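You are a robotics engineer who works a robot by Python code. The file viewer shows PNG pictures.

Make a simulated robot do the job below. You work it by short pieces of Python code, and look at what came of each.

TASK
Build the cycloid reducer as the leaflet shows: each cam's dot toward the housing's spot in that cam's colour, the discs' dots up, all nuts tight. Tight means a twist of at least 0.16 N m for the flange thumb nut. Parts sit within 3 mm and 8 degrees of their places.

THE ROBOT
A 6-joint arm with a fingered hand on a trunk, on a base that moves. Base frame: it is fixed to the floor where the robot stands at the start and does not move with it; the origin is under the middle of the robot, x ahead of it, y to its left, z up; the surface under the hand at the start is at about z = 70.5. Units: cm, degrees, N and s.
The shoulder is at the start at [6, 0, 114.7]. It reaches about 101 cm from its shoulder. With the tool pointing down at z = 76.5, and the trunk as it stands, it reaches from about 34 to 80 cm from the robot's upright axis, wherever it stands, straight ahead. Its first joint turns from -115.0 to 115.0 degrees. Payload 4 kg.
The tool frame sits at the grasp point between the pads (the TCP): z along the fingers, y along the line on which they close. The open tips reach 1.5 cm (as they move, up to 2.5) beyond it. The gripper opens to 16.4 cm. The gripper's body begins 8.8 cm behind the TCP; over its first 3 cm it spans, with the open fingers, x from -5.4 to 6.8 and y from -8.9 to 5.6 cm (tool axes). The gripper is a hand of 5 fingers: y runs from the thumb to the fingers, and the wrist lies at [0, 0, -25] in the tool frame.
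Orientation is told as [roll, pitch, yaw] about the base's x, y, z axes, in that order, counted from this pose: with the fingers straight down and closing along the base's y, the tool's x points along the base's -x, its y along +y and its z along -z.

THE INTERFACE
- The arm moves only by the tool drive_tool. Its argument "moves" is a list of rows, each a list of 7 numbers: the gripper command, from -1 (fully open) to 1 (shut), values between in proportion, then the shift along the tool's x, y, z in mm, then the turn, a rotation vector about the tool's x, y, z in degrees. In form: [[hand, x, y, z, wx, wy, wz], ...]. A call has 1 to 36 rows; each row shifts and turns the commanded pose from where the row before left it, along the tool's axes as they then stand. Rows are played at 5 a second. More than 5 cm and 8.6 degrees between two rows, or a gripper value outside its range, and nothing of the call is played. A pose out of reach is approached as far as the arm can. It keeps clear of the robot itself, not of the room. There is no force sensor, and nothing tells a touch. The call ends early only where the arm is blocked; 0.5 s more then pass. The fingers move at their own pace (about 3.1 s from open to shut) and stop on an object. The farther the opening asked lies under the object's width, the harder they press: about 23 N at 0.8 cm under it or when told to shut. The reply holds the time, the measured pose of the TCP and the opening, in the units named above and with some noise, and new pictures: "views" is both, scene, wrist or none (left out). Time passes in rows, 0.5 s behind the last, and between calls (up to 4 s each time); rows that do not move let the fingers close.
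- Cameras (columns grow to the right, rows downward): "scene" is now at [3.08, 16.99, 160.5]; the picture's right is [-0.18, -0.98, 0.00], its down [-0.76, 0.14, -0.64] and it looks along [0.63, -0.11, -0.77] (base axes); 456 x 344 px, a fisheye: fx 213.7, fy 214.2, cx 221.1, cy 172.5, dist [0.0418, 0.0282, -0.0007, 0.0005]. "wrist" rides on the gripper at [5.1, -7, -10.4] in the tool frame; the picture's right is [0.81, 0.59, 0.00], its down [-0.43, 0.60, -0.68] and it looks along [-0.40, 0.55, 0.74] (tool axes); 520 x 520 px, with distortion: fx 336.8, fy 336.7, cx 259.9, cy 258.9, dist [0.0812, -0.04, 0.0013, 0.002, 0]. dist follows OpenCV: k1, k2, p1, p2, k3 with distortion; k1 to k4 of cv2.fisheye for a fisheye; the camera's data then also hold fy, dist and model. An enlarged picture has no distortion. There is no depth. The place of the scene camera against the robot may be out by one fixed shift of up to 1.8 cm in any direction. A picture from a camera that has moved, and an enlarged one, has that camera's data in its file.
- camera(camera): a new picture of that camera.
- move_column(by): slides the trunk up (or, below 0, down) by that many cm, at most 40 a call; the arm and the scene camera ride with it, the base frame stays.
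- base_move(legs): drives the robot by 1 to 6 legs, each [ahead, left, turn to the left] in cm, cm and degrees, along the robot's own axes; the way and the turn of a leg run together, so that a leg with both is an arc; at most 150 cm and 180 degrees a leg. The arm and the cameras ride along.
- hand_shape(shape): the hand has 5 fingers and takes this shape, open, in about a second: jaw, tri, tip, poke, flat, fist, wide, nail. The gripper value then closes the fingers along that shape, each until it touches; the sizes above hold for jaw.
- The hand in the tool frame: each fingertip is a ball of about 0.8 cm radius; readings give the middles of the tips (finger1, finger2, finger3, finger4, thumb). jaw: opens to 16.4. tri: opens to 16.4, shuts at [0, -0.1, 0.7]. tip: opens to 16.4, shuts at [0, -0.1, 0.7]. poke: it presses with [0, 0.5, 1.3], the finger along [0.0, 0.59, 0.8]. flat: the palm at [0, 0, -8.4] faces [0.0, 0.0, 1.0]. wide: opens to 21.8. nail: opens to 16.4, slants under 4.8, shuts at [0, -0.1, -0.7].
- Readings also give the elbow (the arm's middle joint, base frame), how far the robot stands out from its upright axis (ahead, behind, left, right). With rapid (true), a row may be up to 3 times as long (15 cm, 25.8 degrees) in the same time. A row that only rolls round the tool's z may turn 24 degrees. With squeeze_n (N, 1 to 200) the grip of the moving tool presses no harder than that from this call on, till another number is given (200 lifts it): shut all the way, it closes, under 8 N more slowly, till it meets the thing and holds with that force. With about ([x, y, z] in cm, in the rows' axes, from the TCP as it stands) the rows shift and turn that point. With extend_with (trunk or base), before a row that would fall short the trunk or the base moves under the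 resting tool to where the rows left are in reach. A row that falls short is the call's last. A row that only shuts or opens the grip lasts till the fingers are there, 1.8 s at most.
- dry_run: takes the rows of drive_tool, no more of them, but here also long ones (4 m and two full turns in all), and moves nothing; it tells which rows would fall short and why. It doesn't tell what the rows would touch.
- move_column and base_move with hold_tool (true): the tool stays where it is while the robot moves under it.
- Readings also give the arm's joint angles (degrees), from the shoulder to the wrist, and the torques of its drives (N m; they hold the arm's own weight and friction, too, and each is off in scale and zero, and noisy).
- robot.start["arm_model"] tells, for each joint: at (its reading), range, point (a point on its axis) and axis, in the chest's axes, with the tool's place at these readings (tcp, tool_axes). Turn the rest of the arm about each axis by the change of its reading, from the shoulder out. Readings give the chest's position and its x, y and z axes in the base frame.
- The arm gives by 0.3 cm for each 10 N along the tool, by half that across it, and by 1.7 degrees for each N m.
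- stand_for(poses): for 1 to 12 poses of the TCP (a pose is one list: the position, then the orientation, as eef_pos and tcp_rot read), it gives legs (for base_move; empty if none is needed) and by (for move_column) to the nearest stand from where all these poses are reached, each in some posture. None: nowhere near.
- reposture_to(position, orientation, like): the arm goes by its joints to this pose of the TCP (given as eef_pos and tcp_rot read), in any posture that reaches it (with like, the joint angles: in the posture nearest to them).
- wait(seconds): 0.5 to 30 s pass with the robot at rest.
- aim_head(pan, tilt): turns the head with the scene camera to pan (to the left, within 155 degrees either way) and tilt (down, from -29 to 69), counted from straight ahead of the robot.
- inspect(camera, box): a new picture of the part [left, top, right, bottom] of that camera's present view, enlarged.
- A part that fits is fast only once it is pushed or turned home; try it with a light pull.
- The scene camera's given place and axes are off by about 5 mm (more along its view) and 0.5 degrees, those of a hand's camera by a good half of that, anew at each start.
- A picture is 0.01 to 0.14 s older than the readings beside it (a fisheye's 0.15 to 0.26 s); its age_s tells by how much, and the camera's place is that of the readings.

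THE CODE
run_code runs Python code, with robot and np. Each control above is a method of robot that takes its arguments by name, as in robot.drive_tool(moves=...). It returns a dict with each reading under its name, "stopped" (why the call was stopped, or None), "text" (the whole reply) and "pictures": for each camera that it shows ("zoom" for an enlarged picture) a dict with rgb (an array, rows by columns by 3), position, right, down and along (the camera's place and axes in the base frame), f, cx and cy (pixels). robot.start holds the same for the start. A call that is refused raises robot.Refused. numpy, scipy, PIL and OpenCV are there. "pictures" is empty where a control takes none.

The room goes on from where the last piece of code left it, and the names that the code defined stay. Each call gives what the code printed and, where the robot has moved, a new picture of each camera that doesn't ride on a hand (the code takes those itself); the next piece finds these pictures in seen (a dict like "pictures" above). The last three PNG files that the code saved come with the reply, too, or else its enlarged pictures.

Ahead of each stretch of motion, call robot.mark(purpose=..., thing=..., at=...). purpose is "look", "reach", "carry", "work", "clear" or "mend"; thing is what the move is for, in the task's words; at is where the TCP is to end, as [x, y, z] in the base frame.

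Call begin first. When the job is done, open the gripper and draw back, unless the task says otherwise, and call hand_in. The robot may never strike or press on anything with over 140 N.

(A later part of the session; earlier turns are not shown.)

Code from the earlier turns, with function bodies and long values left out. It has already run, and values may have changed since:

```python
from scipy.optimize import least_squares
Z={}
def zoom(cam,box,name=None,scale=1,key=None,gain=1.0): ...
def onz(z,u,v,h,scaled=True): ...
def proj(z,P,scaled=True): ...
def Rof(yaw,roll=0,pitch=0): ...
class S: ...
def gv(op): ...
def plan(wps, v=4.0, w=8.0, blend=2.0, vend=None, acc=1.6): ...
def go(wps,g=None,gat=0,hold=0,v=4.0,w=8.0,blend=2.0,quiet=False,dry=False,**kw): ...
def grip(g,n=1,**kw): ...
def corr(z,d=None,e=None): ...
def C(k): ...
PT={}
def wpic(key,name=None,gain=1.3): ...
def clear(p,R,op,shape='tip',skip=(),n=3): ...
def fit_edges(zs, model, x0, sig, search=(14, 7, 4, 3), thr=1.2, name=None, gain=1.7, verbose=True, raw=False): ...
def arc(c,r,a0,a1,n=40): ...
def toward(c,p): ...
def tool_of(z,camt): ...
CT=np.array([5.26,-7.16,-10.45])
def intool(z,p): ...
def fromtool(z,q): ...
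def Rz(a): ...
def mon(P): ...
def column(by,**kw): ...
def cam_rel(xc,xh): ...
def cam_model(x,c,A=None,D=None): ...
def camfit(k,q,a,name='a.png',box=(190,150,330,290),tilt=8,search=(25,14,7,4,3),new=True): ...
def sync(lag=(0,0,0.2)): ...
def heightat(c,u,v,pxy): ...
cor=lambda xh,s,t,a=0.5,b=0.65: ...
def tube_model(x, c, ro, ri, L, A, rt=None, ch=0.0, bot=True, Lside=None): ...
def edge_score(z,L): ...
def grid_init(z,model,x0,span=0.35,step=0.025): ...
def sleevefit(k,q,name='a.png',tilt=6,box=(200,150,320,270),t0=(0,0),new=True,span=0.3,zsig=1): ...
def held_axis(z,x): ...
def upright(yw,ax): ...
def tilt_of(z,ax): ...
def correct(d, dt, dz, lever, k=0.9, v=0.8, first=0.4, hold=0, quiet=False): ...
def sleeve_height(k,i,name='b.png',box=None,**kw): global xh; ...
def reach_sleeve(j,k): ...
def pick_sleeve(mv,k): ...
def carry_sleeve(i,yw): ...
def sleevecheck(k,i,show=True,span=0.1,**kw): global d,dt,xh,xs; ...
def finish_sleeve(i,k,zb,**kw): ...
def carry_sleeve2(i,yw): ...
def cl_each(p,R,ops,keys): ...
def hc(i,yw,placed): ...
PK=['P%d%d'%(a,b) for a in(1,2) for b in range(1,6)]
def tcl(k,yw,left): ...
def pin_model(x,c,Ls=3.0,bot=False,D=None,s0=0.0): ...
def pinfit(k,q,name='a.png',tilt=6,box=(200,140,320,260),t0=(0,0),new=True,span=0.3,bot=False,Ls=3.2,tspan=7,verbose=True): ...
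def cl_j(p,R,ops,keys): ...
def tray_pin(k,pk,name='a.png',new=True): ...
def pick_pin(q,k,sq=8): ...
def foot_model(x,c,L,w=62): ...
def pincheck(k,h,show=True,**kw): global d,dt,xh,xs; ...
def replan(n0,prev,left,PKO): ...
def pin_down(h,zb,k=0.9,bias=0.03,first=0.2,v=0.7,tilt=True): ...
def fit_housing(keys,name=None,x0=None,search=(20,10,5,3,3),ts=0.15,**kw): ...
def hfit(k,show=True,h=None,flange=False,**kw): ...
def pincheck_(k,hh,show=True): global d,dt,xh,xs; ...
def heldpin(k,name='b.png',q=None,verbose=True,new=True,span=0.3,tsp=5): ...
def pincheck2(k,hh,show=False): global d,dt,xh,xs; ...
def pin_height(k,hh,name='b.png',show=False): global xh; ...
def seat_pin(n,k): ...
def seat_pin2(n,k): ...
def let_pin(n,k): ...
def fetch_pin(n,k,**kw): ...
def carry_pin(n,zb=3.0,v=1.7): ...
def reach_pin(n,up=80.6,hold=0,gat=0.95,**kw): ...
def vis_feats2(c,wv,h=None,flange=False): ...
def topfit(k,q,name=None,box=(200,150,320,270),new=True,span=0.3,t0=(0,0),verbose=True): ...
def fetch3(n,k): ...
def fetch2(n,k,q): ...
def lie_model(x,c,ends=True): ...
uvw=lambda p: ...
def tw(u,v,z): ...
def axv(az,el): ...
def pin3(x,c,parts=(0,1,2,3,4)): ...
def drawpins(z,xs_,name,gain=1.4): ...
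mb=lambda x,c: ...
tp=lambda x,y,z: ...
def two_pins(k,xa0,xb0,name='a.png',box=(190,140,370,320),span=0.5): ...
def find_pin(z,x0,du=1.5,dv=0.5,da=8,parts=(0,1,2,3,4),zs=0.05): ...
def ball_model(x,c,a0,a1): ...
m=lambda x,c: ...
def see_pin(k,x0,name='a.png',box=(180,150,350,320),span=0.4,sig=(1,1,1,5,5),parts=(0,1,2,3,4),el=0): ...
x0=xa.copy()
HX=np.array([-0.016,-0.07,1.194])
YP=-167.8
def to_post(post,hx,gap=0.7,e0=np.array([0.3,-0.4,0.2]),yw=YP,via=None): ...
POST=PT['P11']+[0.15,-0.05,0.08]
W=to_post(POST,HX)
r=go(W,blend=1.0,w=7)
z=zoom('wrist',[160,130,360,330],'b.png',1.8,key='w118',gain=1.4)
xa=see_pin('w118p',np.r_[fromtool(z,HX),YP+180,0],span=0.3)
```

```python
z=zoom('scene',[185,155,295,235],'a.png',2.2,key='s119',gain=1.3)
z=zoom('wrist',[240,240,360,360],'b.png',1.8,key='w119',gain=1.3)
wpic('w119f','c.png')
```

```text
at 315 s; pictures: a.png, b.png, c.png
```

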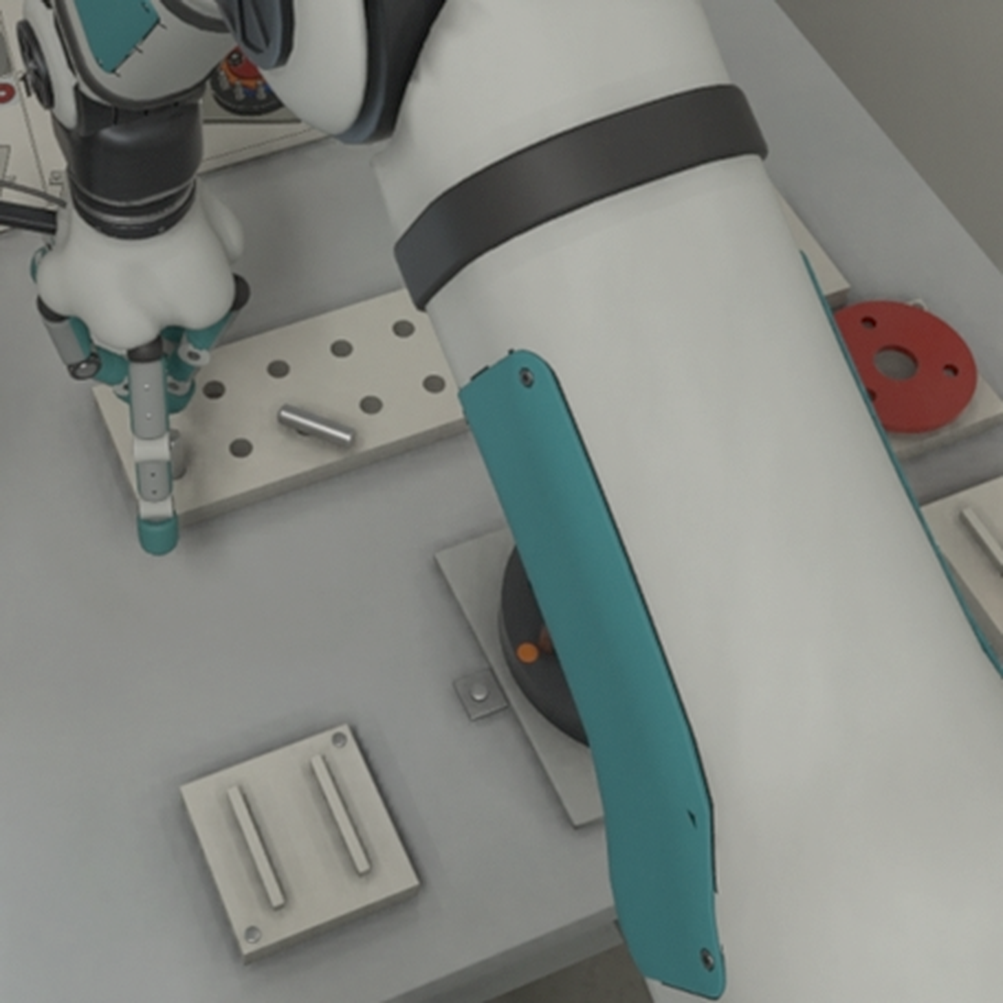

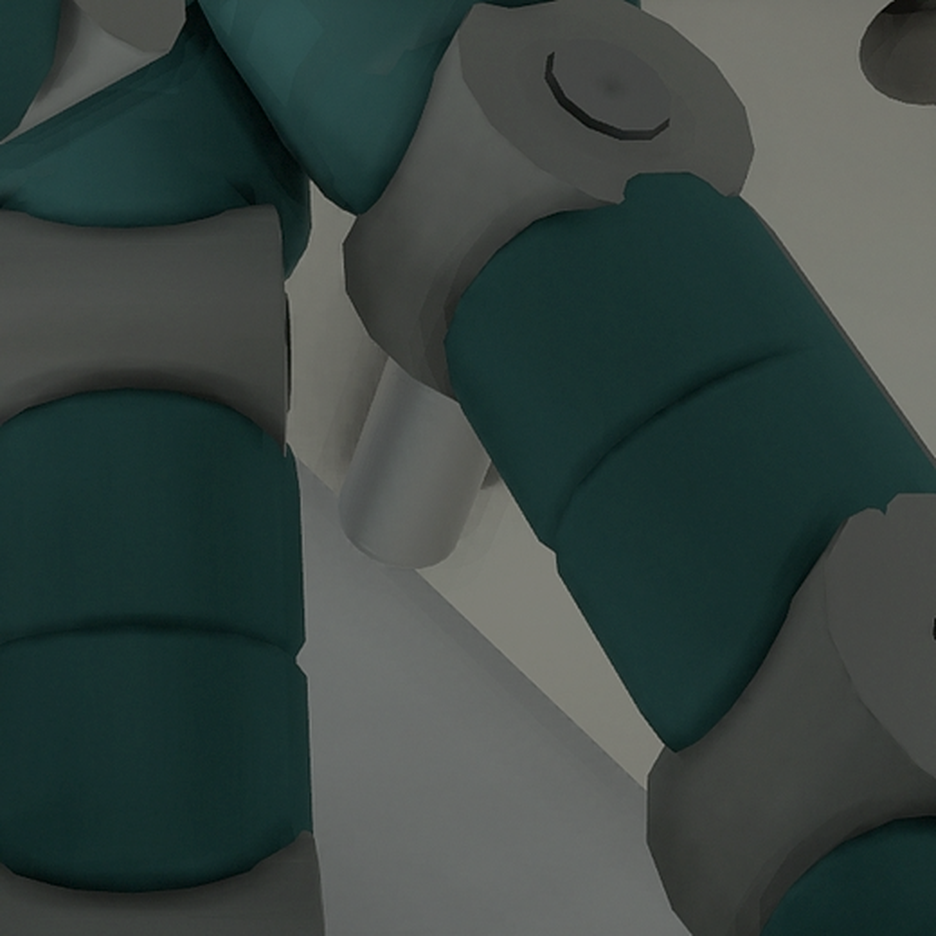

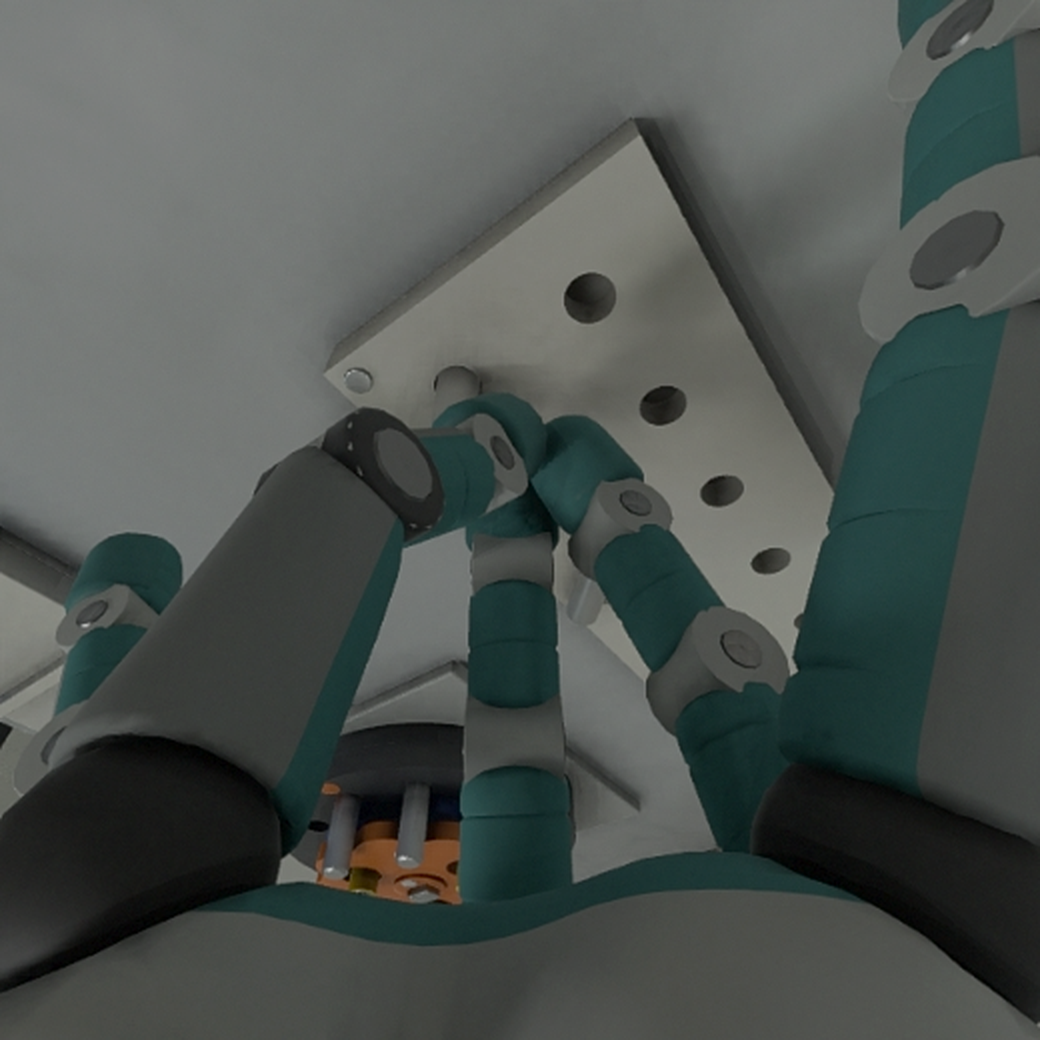

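```python
c=C('s119');e1=onz(c,281,413,72.6);e2=onz(c,353,440,72.6);print(e1,e2,np.linalg.norm(e1-e2))
for k_,uv in(('P12',(240,448)),('P14',(371,405)),('P23',(278,368))):print(k_,onz(c,*uv,72.0)-PT[k_])
off=np.mean([onz(c,*uv,72.0)-PT[k_] for k_,uv in(('P12',(240,448)),('P14',(371,405)),('P23',(278,368)))],0)*[1,1,0]
cA=(e1+e2)/2-off+[0.15,0,0];hA=np.degrees(np.arctan2(*(e1-e2)[[1,0]]));print(cA,hA)
YA=hA-180;e0=np.array([0.2,-0.2,0.25]);tg=np.r_[cA[:2],75.3]
print(clear(tg-[0,0,1.5],Rof(YA),2.4,'held',n=4))
robot.mark(purpose='mend',thing='dropped ring pin',at=[tg[0],tg[1],73.7])
r=go([(np.r_[tg[:2],77.6]-e0,Rof(YA),2.5),(tg-e0,None,1.2)],g=gv(2.3),blend=1.0,squeeze_n=200);print(r['fingertips'])
z=zoom('wrist',[180,120,360,300],None,1.8,key='w120')
xa=find_pin(z,np.r_[cA[:2],72.55,hA,0],du=0.8,zs=0.15);drawpins(z,[xa],'a.png')
```

```text
[72.566 -6.606 72.6  ] [ 70.019 -10.287  72.6  ] 4.476536856031947
P12 [ 0.165  0.032 -3.254]
P14 [ 0.117 -0.051 -3.251]
P23 [ 0.261 -0.032 -3.251]
[71.262 -8.429 72.6  ] 55.32488620393314
[(0.17, 'tray', 'f2'), (1.43, 'housing', 'f4'), (1.48, 'plate', 'f4'), (2.3, 'P11', 'f1')]
t 317.6 pos [71.39, -8.59, 75.36] rot [-0.1, 0.2, -125.1] open 2.19 err [ 0.33 -0.36  0.31] [ 0.2 -0.  -0.4] stopped None
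   j [-4.3, 54.8, 0.0, 91.0, 0.5, 34.0, 39.5] tq [-1.67, -24.24, 0.18, -7.33, -0.06, -0.04, -0.06]
[[11.09, -3.56, -0.93], [1.26, 1.6, 0.75], [-1.11, 1.58, 0.71], [-11.25, -3.75, -1.06], [-0.05, -1.96, 0.7]]
fit [71.29  -8.409 72.515 55.608 -0.003] n 104 of 140 inl 93 med 0.06
   uv [-2.77 11.2 ] in tool [ 0.127 -0.208  2.85 ]
at 318 s; pictures: scene, a.png
```

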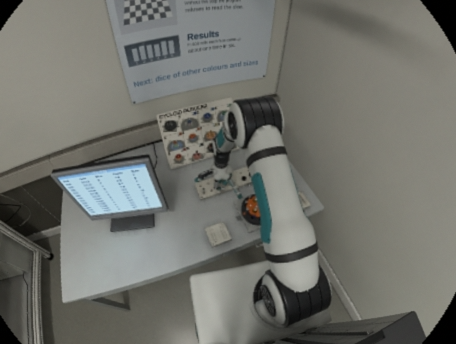

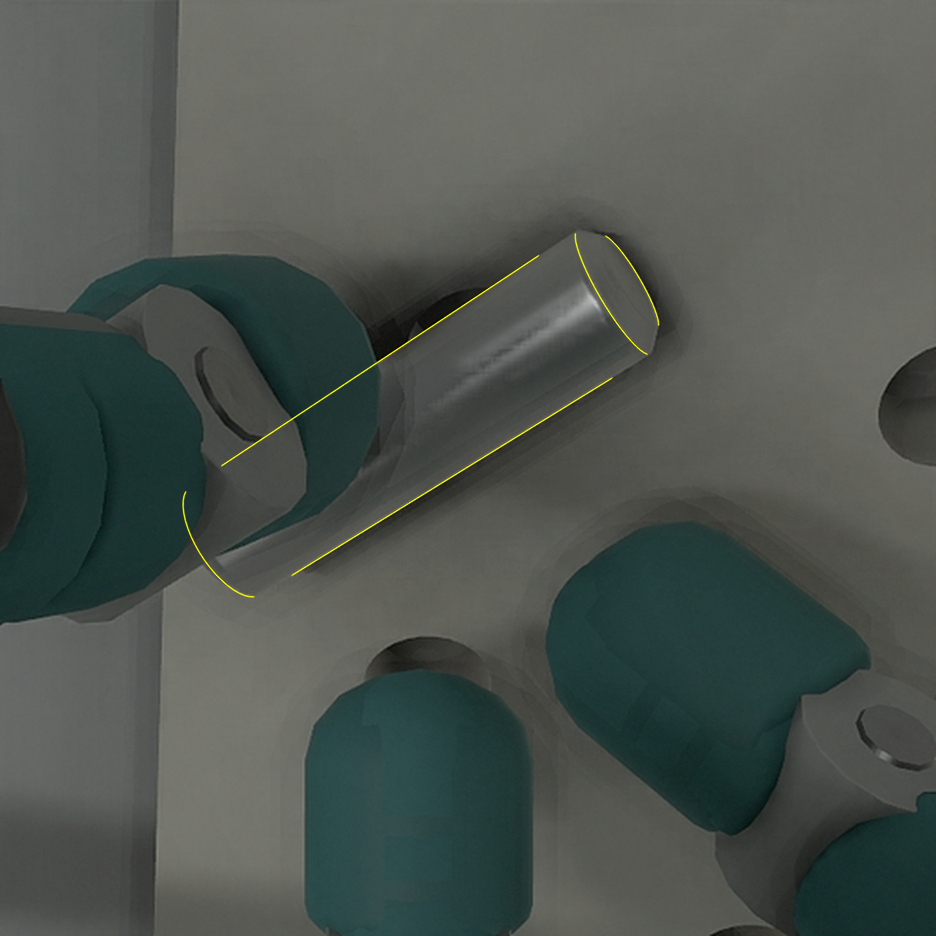

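```python
PT0=S.p.copy();RT=S.R.copy()
r=go([(tp(0.1,-0.17,1.2),None,0.7),(tp(0.1,-0.17,1.9),None,0.3)],blend=0.1);print(r['fingertips'])
r=grip(1.0,n=4,squeeze_n=16);print(r['fingertips'])
xa=see_pin('w121',xa,name='b.png',sig=(1,1,0.2,5,2))
r=go([(S.p+[0,0,1.3],None,0.5)]);print(r['fingertips'])
x0=xa.copy();x0[2]+=1.0
xa=see_pin('w122',x0,span=0.6)
```

```text
t 318.8 pos [71.26, -8.34, 73.69] rot [0.0, 0.2, -124.5] open 2.21 err [ 0.28 -0.29  0.54] [ 0.2 -0.1  0.2] stopped None
   j [-4.6, 56.9, 0.0, 90.1, 0.5, 32.8, 39.3] tq [-0.79, -20.43, 0.23, -6.43, 0.08, -0.23, -0.14]
[[11.09, -3.56, -0.93], [1.26, 1.6, 0.75], [-1.11, 1.58, 0.71], [-11.25, -3.75, -1.06], [0.02, -1.86, 0.75]]
t 320.1 pos [71.15, -8.43, 73.58] rot [0.0, 0.2, -124.5] open 1.07 err [ 0.17 -0.38  0.43] [ 0.2 -0.1  0.2] stopped None
   j [-4.5, 57.0, 0.0, 90.0, 0.4, 32.8, 39.3] tq [-1.63, -22.51, 0.26, -6.15, 0.02, -0.01, -0.07]
[[10.61, -3.37, -0.46], [0.73, 0.92, 0.67], [-0.66, 0.96, 0.66], [-10.67, -3.42, -0.58], [0.05, -1.11, 0.66]]
fit [71.395 -8.495 72.426 55.375  0.104] n 62 of 140 inl 56 med 0.13
   uv [-2.69 11.09] in tool [-0.004 -0.014  1.145] axis [ 1.    -0.002 -0.002]
t 321.2 pos [71.09, -8.44, 74.74] rot [0.0, 0.2, -124.5] open 1.0 err [ 0.11 -0.39  0.29] [ 0.2 -0.1  0.2] stopped None
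   j [-4.5, 55.4, 0.0, 91.0, 0.4, 33.3, 39.3] tq [-1.36, -23.6, 0.14, -7.84, 0.02, 0.16, -0.09]
[[9.97, -3.31, -0.04], [0.73, 0.92, 0.67], [-0.63, 0.95, 0.58], [-9.12, -3.04, 0.46], [0.05, -1.11, 0.66]]
fit [71.167 -8.423 73.636 55.67   0.442] n 60 of 140 inl 52 med 0.1
   uv [-2.89 11.21] in tool [ 0.016 -0.028  1.168] axis [ 1.    -0.007 -0.009]
at 321 s; pictures: scene, b.png, a.png
```

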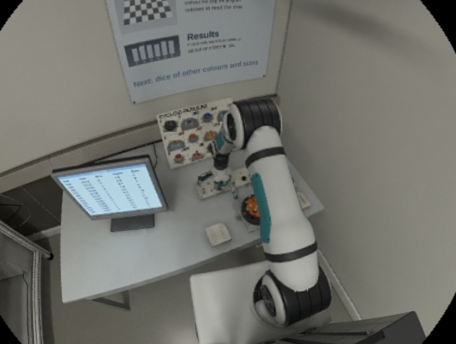

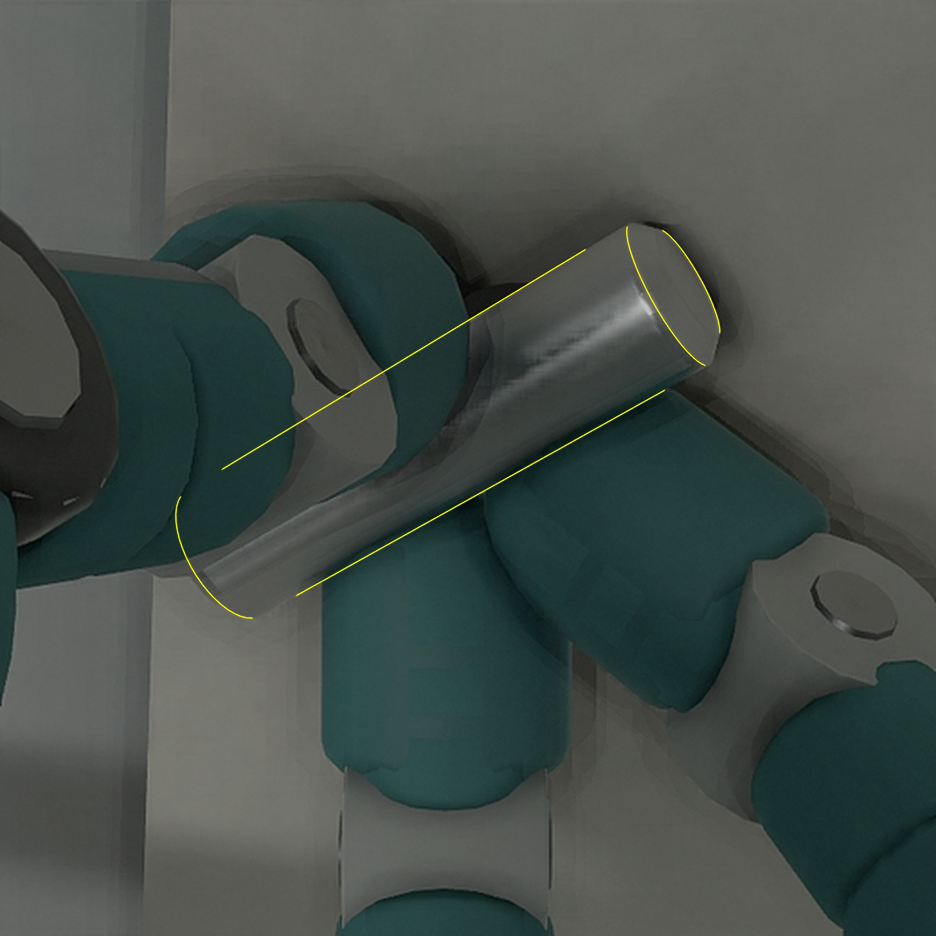

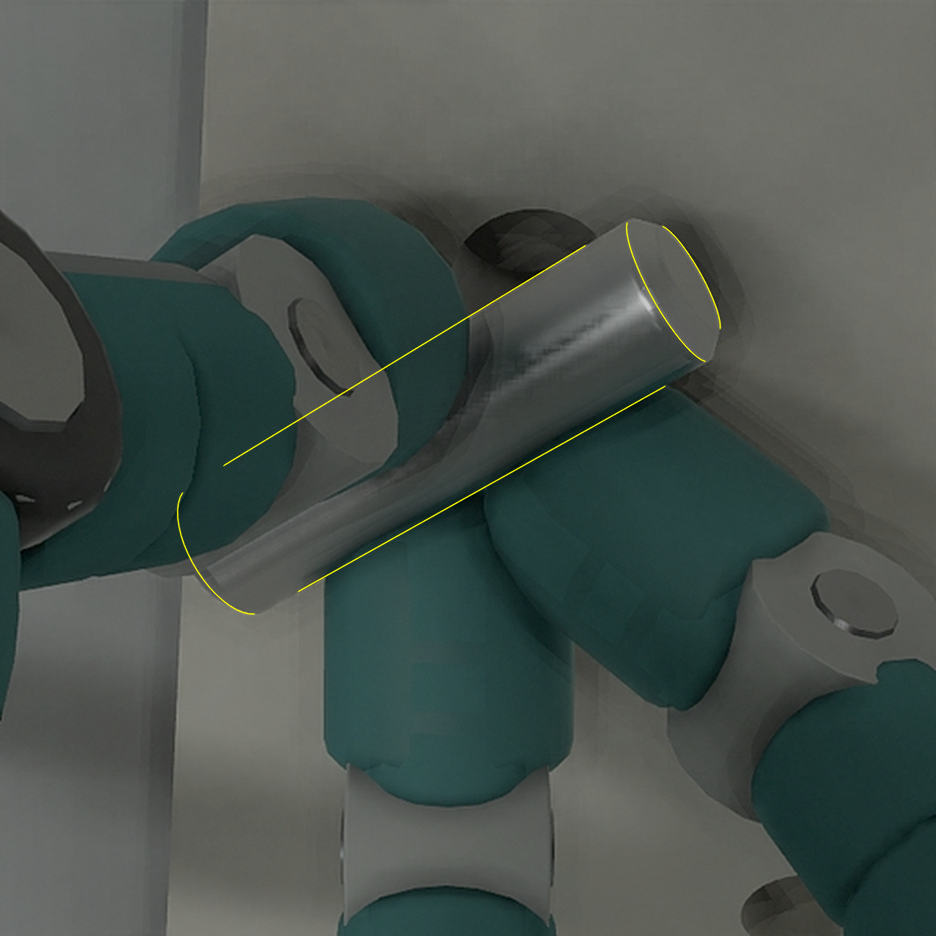

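```python
HX=intool(Z['w122'],xa[:3])
TH={k:np.array([(-2.27 if k[1]=='1' else 2.09),19.55-3.968*(int(k[2])-1),0]) for k in PK}
def tray_pt(x,q): return x[:3]+Rz(x[3])@(q-TH['P11'])
def trayfit(k,holes=('P21','P22','P23','P12','P13'),post=('P11',),name=None,new=True,box=(130,60,430,360),x0=None):
    z=zoom('wrist',box,None,1.8,key=k) if new else Z[k]
    def m(x,c):
        L=[arc(tray_pt(x,TH[h]),0.671,0,360,30) for h in holes]
        for h in post:
            p=tray_pt(x,TH[h]);A=toward(c,p);L.append(arc(p,0.671,A-95,A+95,24))
        return L
    x=grid_init(z,m,np.r_[PT['P11'][:2]+[0.1,0],71.95,12.2] if x0 is None else x0,0.5,0.05)
    return fit_edges(z,m,x,[1,1,1,1],search=(8,5,3,3),thr=0.8,name=name,gain=1.3)
xt=trayfit('w118',holes=('P21','P22'),new=False)
Rn=Rof(YP);e0=np.array([0.16,-0.15,0.3]);POST=tray_pt(xt,TH['P11'])+[0,0,3.39];POST[2]=75.35
tg=POST+[0,0,0.6+0.55]-Rn@HX-e0;a=S.p.copy()
W=[(np.r_[a[:2]+0.3*(tg-a)[:2],76.9],None,0.9),(np.r_[a[:2]+0.65*(tg-a)[:2],tg[2]+0.2],Rof(-152),1.0),(tg,Rn,1.0)]
poses,ss=plan(W,4,7,0.8);print('min clear',min(clear(p+e0,R,1.1,'held',n=1)[0] for p,R in poses[1:]),len(poses))
robot.mark(purpose='mend',thing='dropped ring pin',at=tg.tolist())
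r=go(W,blend=0.8,w=7);print(r['fingertips'])
xt=trayfit('w123t',holes=('P21','P22','P23'),name='b.png',x0=xt)
xa=see_pin('w123',np.r_[fromtool(Z['w123t'],HX),YP+180,0],span=0.3)
print('post top in tool',intool(Z['w123t'],tray_pt(xt,TH['P11'])+[0,0,3.39]))
```

```text
fit [70.034 -0.062 72.056 12.068] n 82 of 84 inl 81 med 0.13
min clear (0.8, 'P11', 'th') 11
t 323.8 pos [70.1, -0.46, 77.64] rot [-0.2, 0.1, -167.9] open 0.99 err [ 0.24 -0.52  0.27] [ 0.2 -0.1 -0.1] stopped None
   j [-12.5, 52.0, 0.0, 92.0, 0.6, 35.8, 90.4] tq [-0.81, -23.5, 0.22, -7.87, 0.12, -0.09, -0.13]
[[9.97, -3.31, -0.04], [0.67, 0.93, 0.59], [-0.76, 0.95, 0.59], [-8.86, -2.91, 0.5], [0.05, -1.26, 0.6]]
fit [70.07  -0.172 71.87  11.886] n 111 of 114 inl 110 med 0.16
fit [69.839 -0.466 75.77   4.066 -6.748] n 58 of 140 inl 40 med 0.46
   uv [-2.51 19.27] in tool [-0.241 -0.2    1.826] axis [0.984 0.138 0.112]
post top in tool [ 0.047 -0.435  2.337]
at 324 s; pictures: scene, b.png, a.png
```

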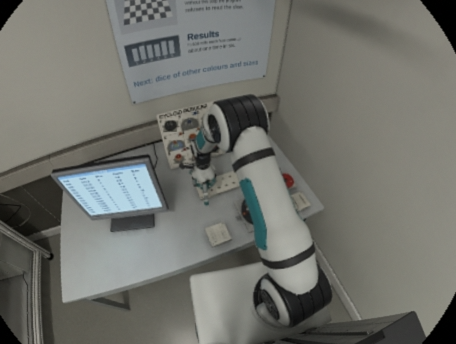

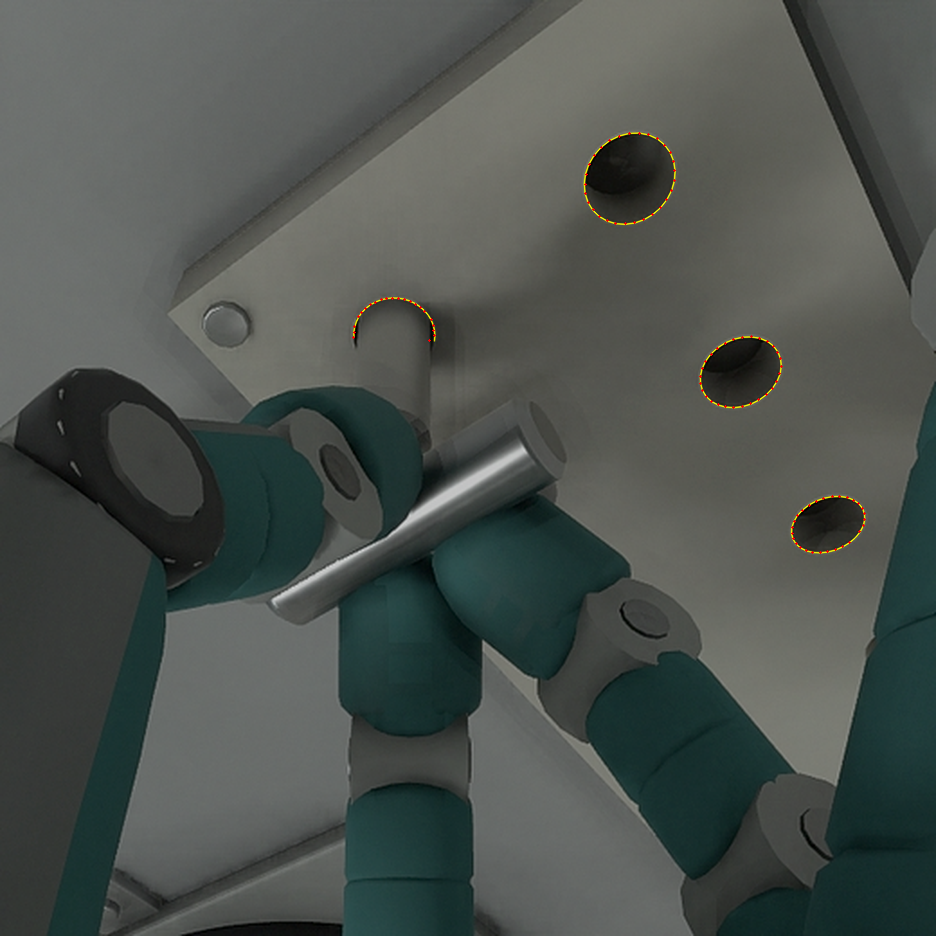

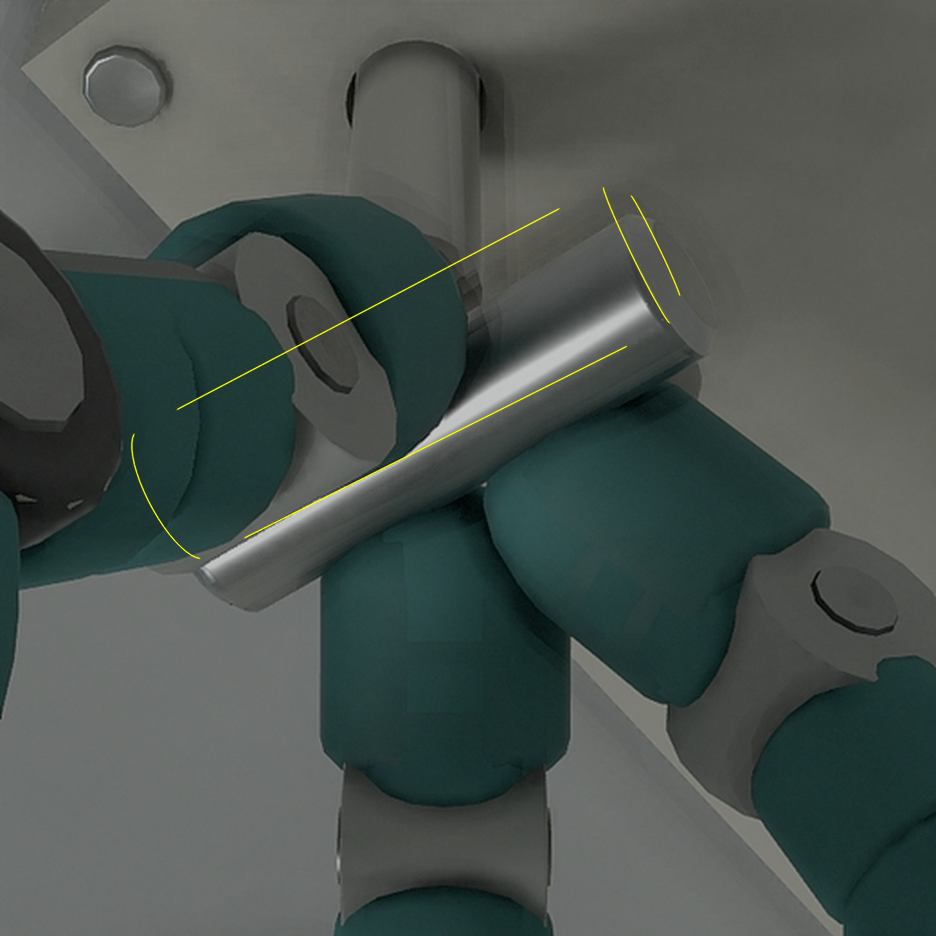

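```python
def refit_pin(k,x0,name='a.png',search=(6,4,3),sig=(.1,.1,.1,2,2),parts=(0,1,2,3,4)):
    z=Z[k];x=fit_edges(z,lambda x,c:pin3(x,c,parts),x0,list(sig),search=search,thr=0.5);drawpins(z,[x],name)
    pt,Rt=tool_of(z,CT);print('   in tool',intool(z,x[:3]),'axis',Rt.T@axv(x[3],x[4]));return x
xa=refit_pin('w123',np.r_[fromtool(Z['w123'],HX),YP+180,0],name='c.png')
PT0=S.p.copy();RT=S.R.copy()
r=go([(tp(0.03,-0.45,0.25),None,0.4),(tp(0.03,-0.45,0.65),None,0.3)],blend=0.1);print(r['fingertips'])
r=go([(tp(0.03,-0.45,1.25),None,0.25)],squeeze_n=7);print(r['fingertips'])
xt=trayfit('w124t',holes=('P21','P22','P23'),x0=xt);pz=intool(Z['w124t'],tray_pt(xt,TH['P11'])+[0,0,3.39]);print('post top in tool',pz)
zoom('wrist',[180,150,350,320],'b.png',1.8,key='w124',gain=1.4)
xa=refit_pin('w124',np.r_[fromtool(Z['w124'],[0,0,min(1.17,pz[2]-0.6)]),YP+180,0])
```

```text
fit [70.117 -0.594 76.37  12.592 -0.185] n 67 of 140 inl 49 med 0.23
   in tool [ 0.002 -0.022  1.224] axis [ 1.    -0.01  -0.001]
t 324.7 pos [70.06, 0.22, 77.23] rot [-0.4, 0.1, -167.7] open 0.92 err [ 0.26 -0.28  0.51] [ 0.4 -0.   0.1] stopped None
   j [-13.1, 52.7, 0.0, 91.6, 0.7, 35.5, 90.8] tq [-0.71, -24.2, 0.15, -7.87, 0.1, -0.08, -0.13]
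[[9.97, -3.31, -0.04], [0.67, 0.93, 0.59], [-0.68, 0.9, 0.66], [-8.86, -2.91, 0.5], [0.05, -1.26, 0.6]]
t 325.8 pos [70.15, 0.21, 76.96] rot [-0.1, 0.2, -167.6] open 1.06 err [ 0.35 -0.29  0.84] [ 0.1 -0.2  0.2] stopped None
   j [-13.3, 53.3, 0.0, 91.0, 0.0, 35.5, 91.4] tq [-0.5, -16.98, 0.17, -5.0, -0.09, -0.18, -0.11]
[[9.97, -3.31, -0.04], [0.67, 0.93, 0.59], [-0.68, 0.9, 0.66], [-8.87, -2.86, 0.57], [-0.07, -1.33, 0.6]]
fit [70.141 -0.069 71.939 12.055] n 104 of 114 inl 101 med 0.15
post top in tool [-0.178  0.239  1.577]
fit [70.226  0.085 75.702 12.911 -2.723] n 57 of 140 inl 36 med 0.63
   in tool [-0.063  0.106  1.204] axis [ 0.999 -0.012  0.046]
at 326 s; pictures: scene, c.png, b.png, a.png
```

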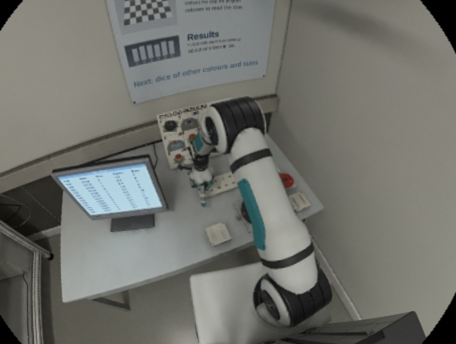

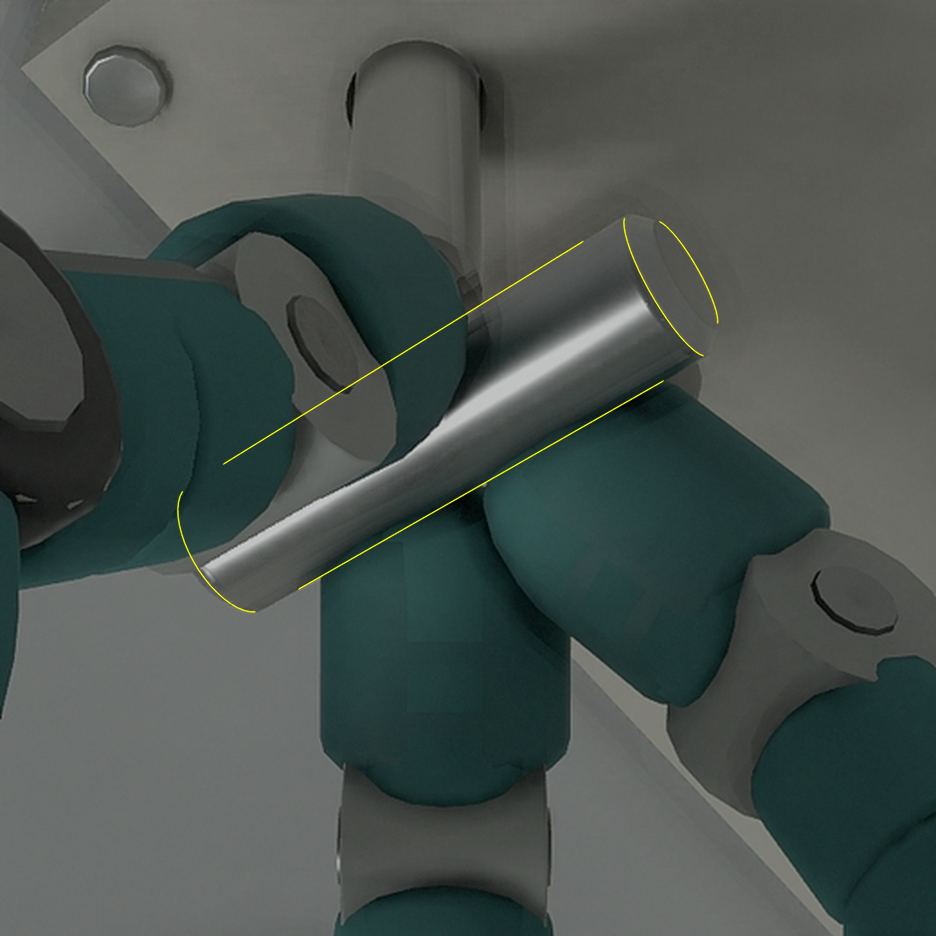

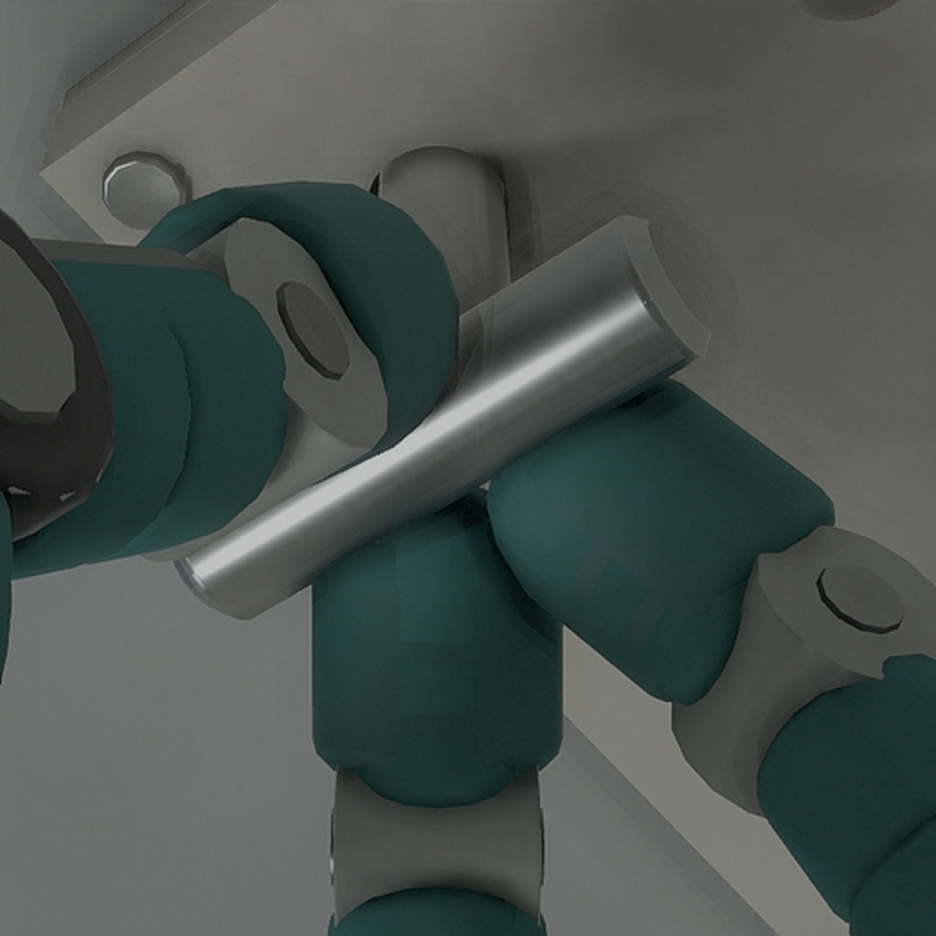

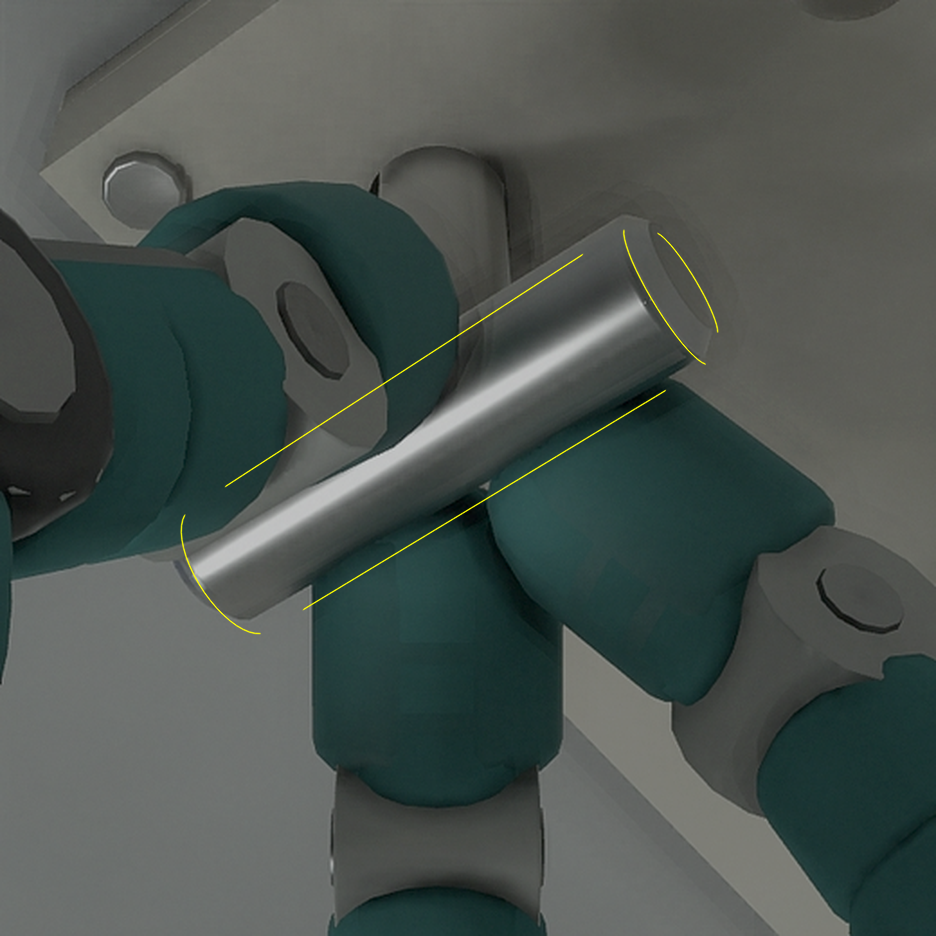

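```python
def scan_pin(k,q0,ax0=(0,0),ys=np.arange(-0.4,0.41,0.04),zs=np.arange(0.5,1.4,0.04),xs_=np.arange(-0.2,0.21,0.05),name='a.png'):
    z=Z[k];c=corr(z);pt,Rt=tool_of(z,CT);az=np.degrees(np.arctan2(Rt[1,0],Rt[0,0]));sc=[]
    for x_ in xs_:
        for y_ in ys:
            for z_ in zs:
                x=np.r_[pt+Rt@[x_,y_,z_],az+ax0[0],ax0[1]];L=pin3(x,c,(0,2,3,4));sc.append((edge_score(z,L),x_,y_,z_))
    sc.sort(reverse=True);print(np.round(sc[:4],2))
    return refit_pin(k,np.r_[pt+Rt@sc[0][1:],az+ax0[0],ax0[1]],name=name,search=(4,3,3),parts=(0,2,3,4))
xa=scan_pin('w124',None)
zoom('scene',[188,165,226,203],'b.png',2,gain=1.4)
```

```text
[[854.41  -0.2   -0.32   1.38]
 [845.97  -0.2   -0.36   1.34]
 [840.73  -0.2   -0.36   1.38]
 [838.23  -0.15  -0.36   1.38]]
fit [70.016  0.472 75.534 14.165  0.12 ] n 51 of 100 inl 40 med 0.41
   in tool [-0.187 -0.317  1.373] axis [ 0.999 -0.033 -0.004]
at 326 s; pictures: a.png, b.png
```

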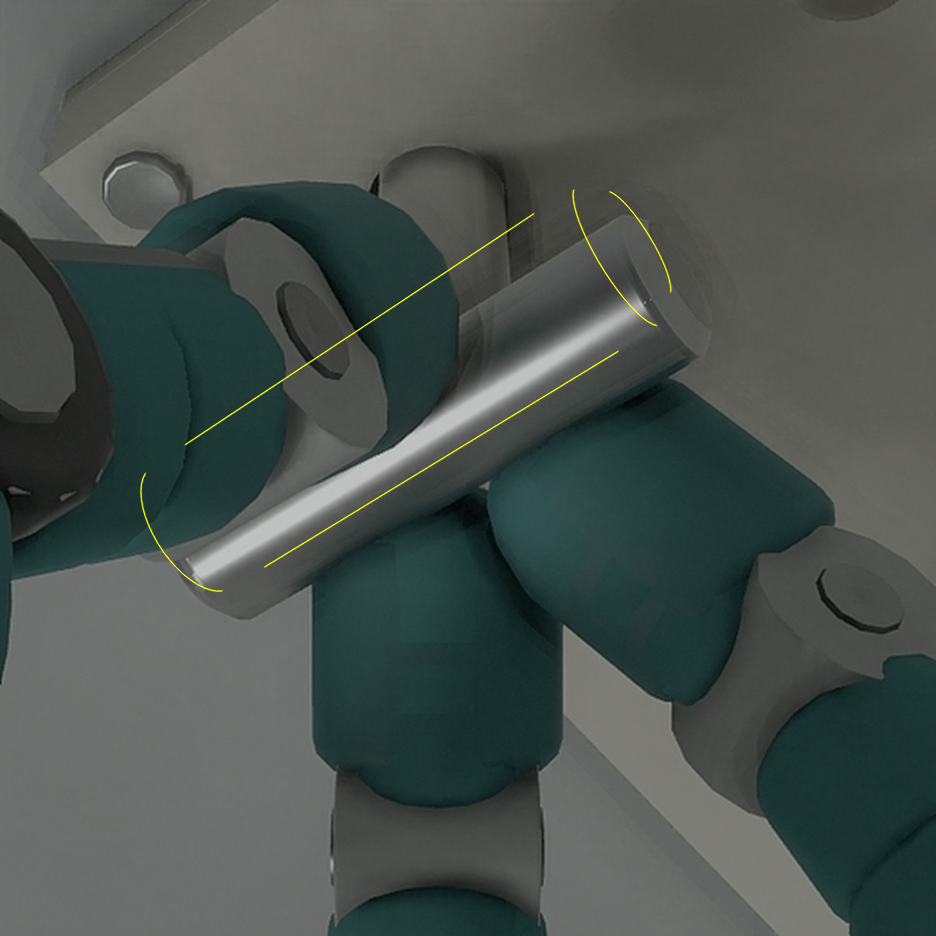

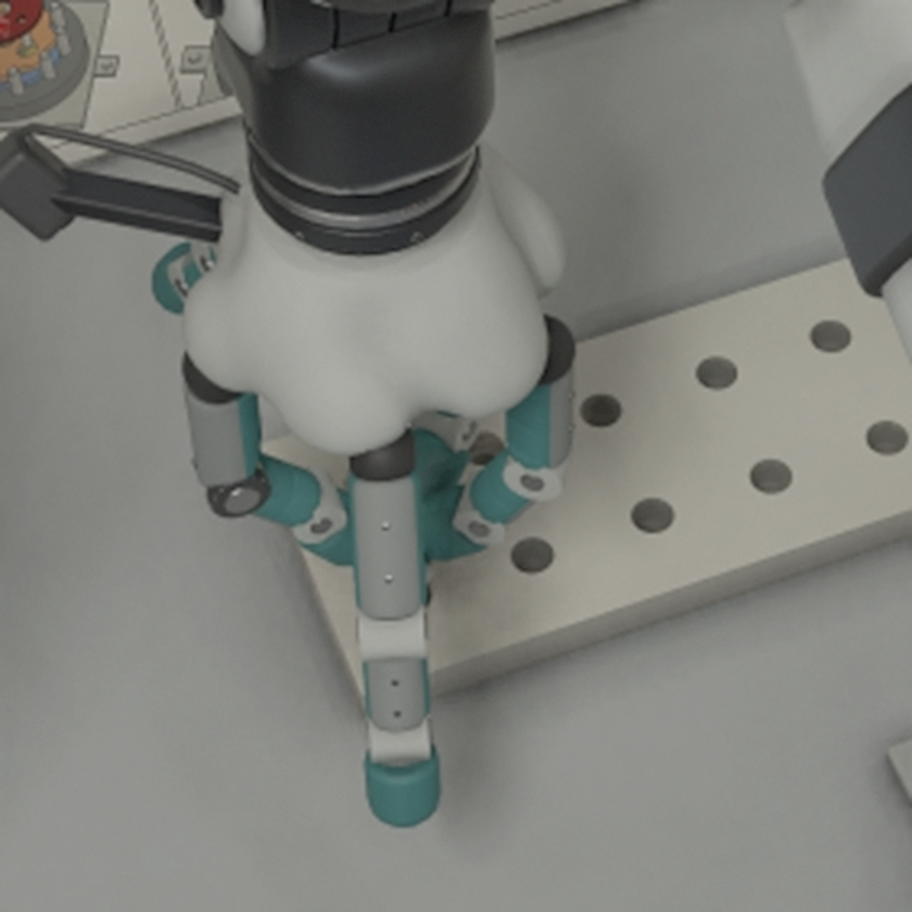

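```python
PT0=S.p.copy();RT=S.R.copy()
r=go([(tp(0,0.05,-0.85),None,0.4),(tp(2.05,0.3,-0.85),None,0.7)],blend=0.25,squeeze_n=12);print(r['fingertips'])
xt=trayfit('w125t',holes=('P21','P22','P23'),x0=xt);pz=intool(Z['w125t'],tray_pt(xt,TH['P11'])+[0,0,3.39]);print('post top in tool',pz)
zoom('wrist',[180,150,350,320],'b.png',1.8,key='w125',gain=1.4)
def lm_pin(k,pts,x0,name='a.png',sig=(.3,.3,.3,5,30)):
    # landmarks: ends of the near chamfer ring (upper, lower) and of the far one (lower), in the saved picture's pixels
    z=Z[k];c=corr(z);x0=np.array(x0,float)
    def lm(x):
        a=axv(x[3],x[4]);v=c['position']-x[:3];n=np.cross(a,v);n/=np.linalg.norm(n)
        P=[x[:3]+s*a*2.15+t*0.597*n for s,t in((1,1),(1,-1),(-1,1),(-1,-1))];uv=proj(c,np.array(P))
        return uv if uv[0,0]<uv[1,0] else uv[[1,0,3,2]]
    f=lambda x:np.r_[np.concatenate([lm(x)[i]-np.array(p) for i,p in pts.items()])/2,(x-x0)/np.array(sig)]
    x=least_squares(f,x0).x;drawpins(z,[x],name);pt,Rt=tool_of(z,CT);print('   in tool',intool(z,x[:3]),'axis',Rt.T@axv(x[3],x[4]),'el',x[4].round(1));return x
lm_pin('w123',{0:(625,216),1:(702,356),3:(255,611)},np.r_[fromtool(Z['w123'],[0,0,1.1]),12.2,0],name='c.png')
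lm_pin('w124',{0:(623,214),1:(700,357),3:(246,619)},np.r_[fromtool(Z['w124'],[0,0,1.1]),12.2,0],name='c.png')
```

```text
t 327.6 pos [72.19, 0.24, 77.47] rot [0.1, 0.0, -167.7] open 1.06 err [ 0.32 -0.4   0.5 ] [-0.1 -0.   0.1] stopped None
   j [-12.9, 54.8, 0.0, 86.8, -0.1, 38.3, 91.2] tq [-1.39, -24.53, 0.15, -8.49, 0.0, -0.11, -0.05]
[[9.97, -3.31, -0.04], [0.67, 0.93, 0.59], [-0.68, 0.9, 0.66], [-8.87, -2.93, 0.58], [0.0, -1.21, 0.64]]
fit [70.179 -0.011 71.957 12.06 ] n 86 of 114 inl 86 med 0.16
post top in tool [-2.035 -0.137  2.024]
   in tool [-0.063 -0.002  1.275] axis [0.999 0.014 0.031] el -2.0
   in tool [-0.038 -0.107  1.108] axis [0.998 0.024 0.054] el -3.2
at 328 s; pictures: scene, b.png, c.png
```

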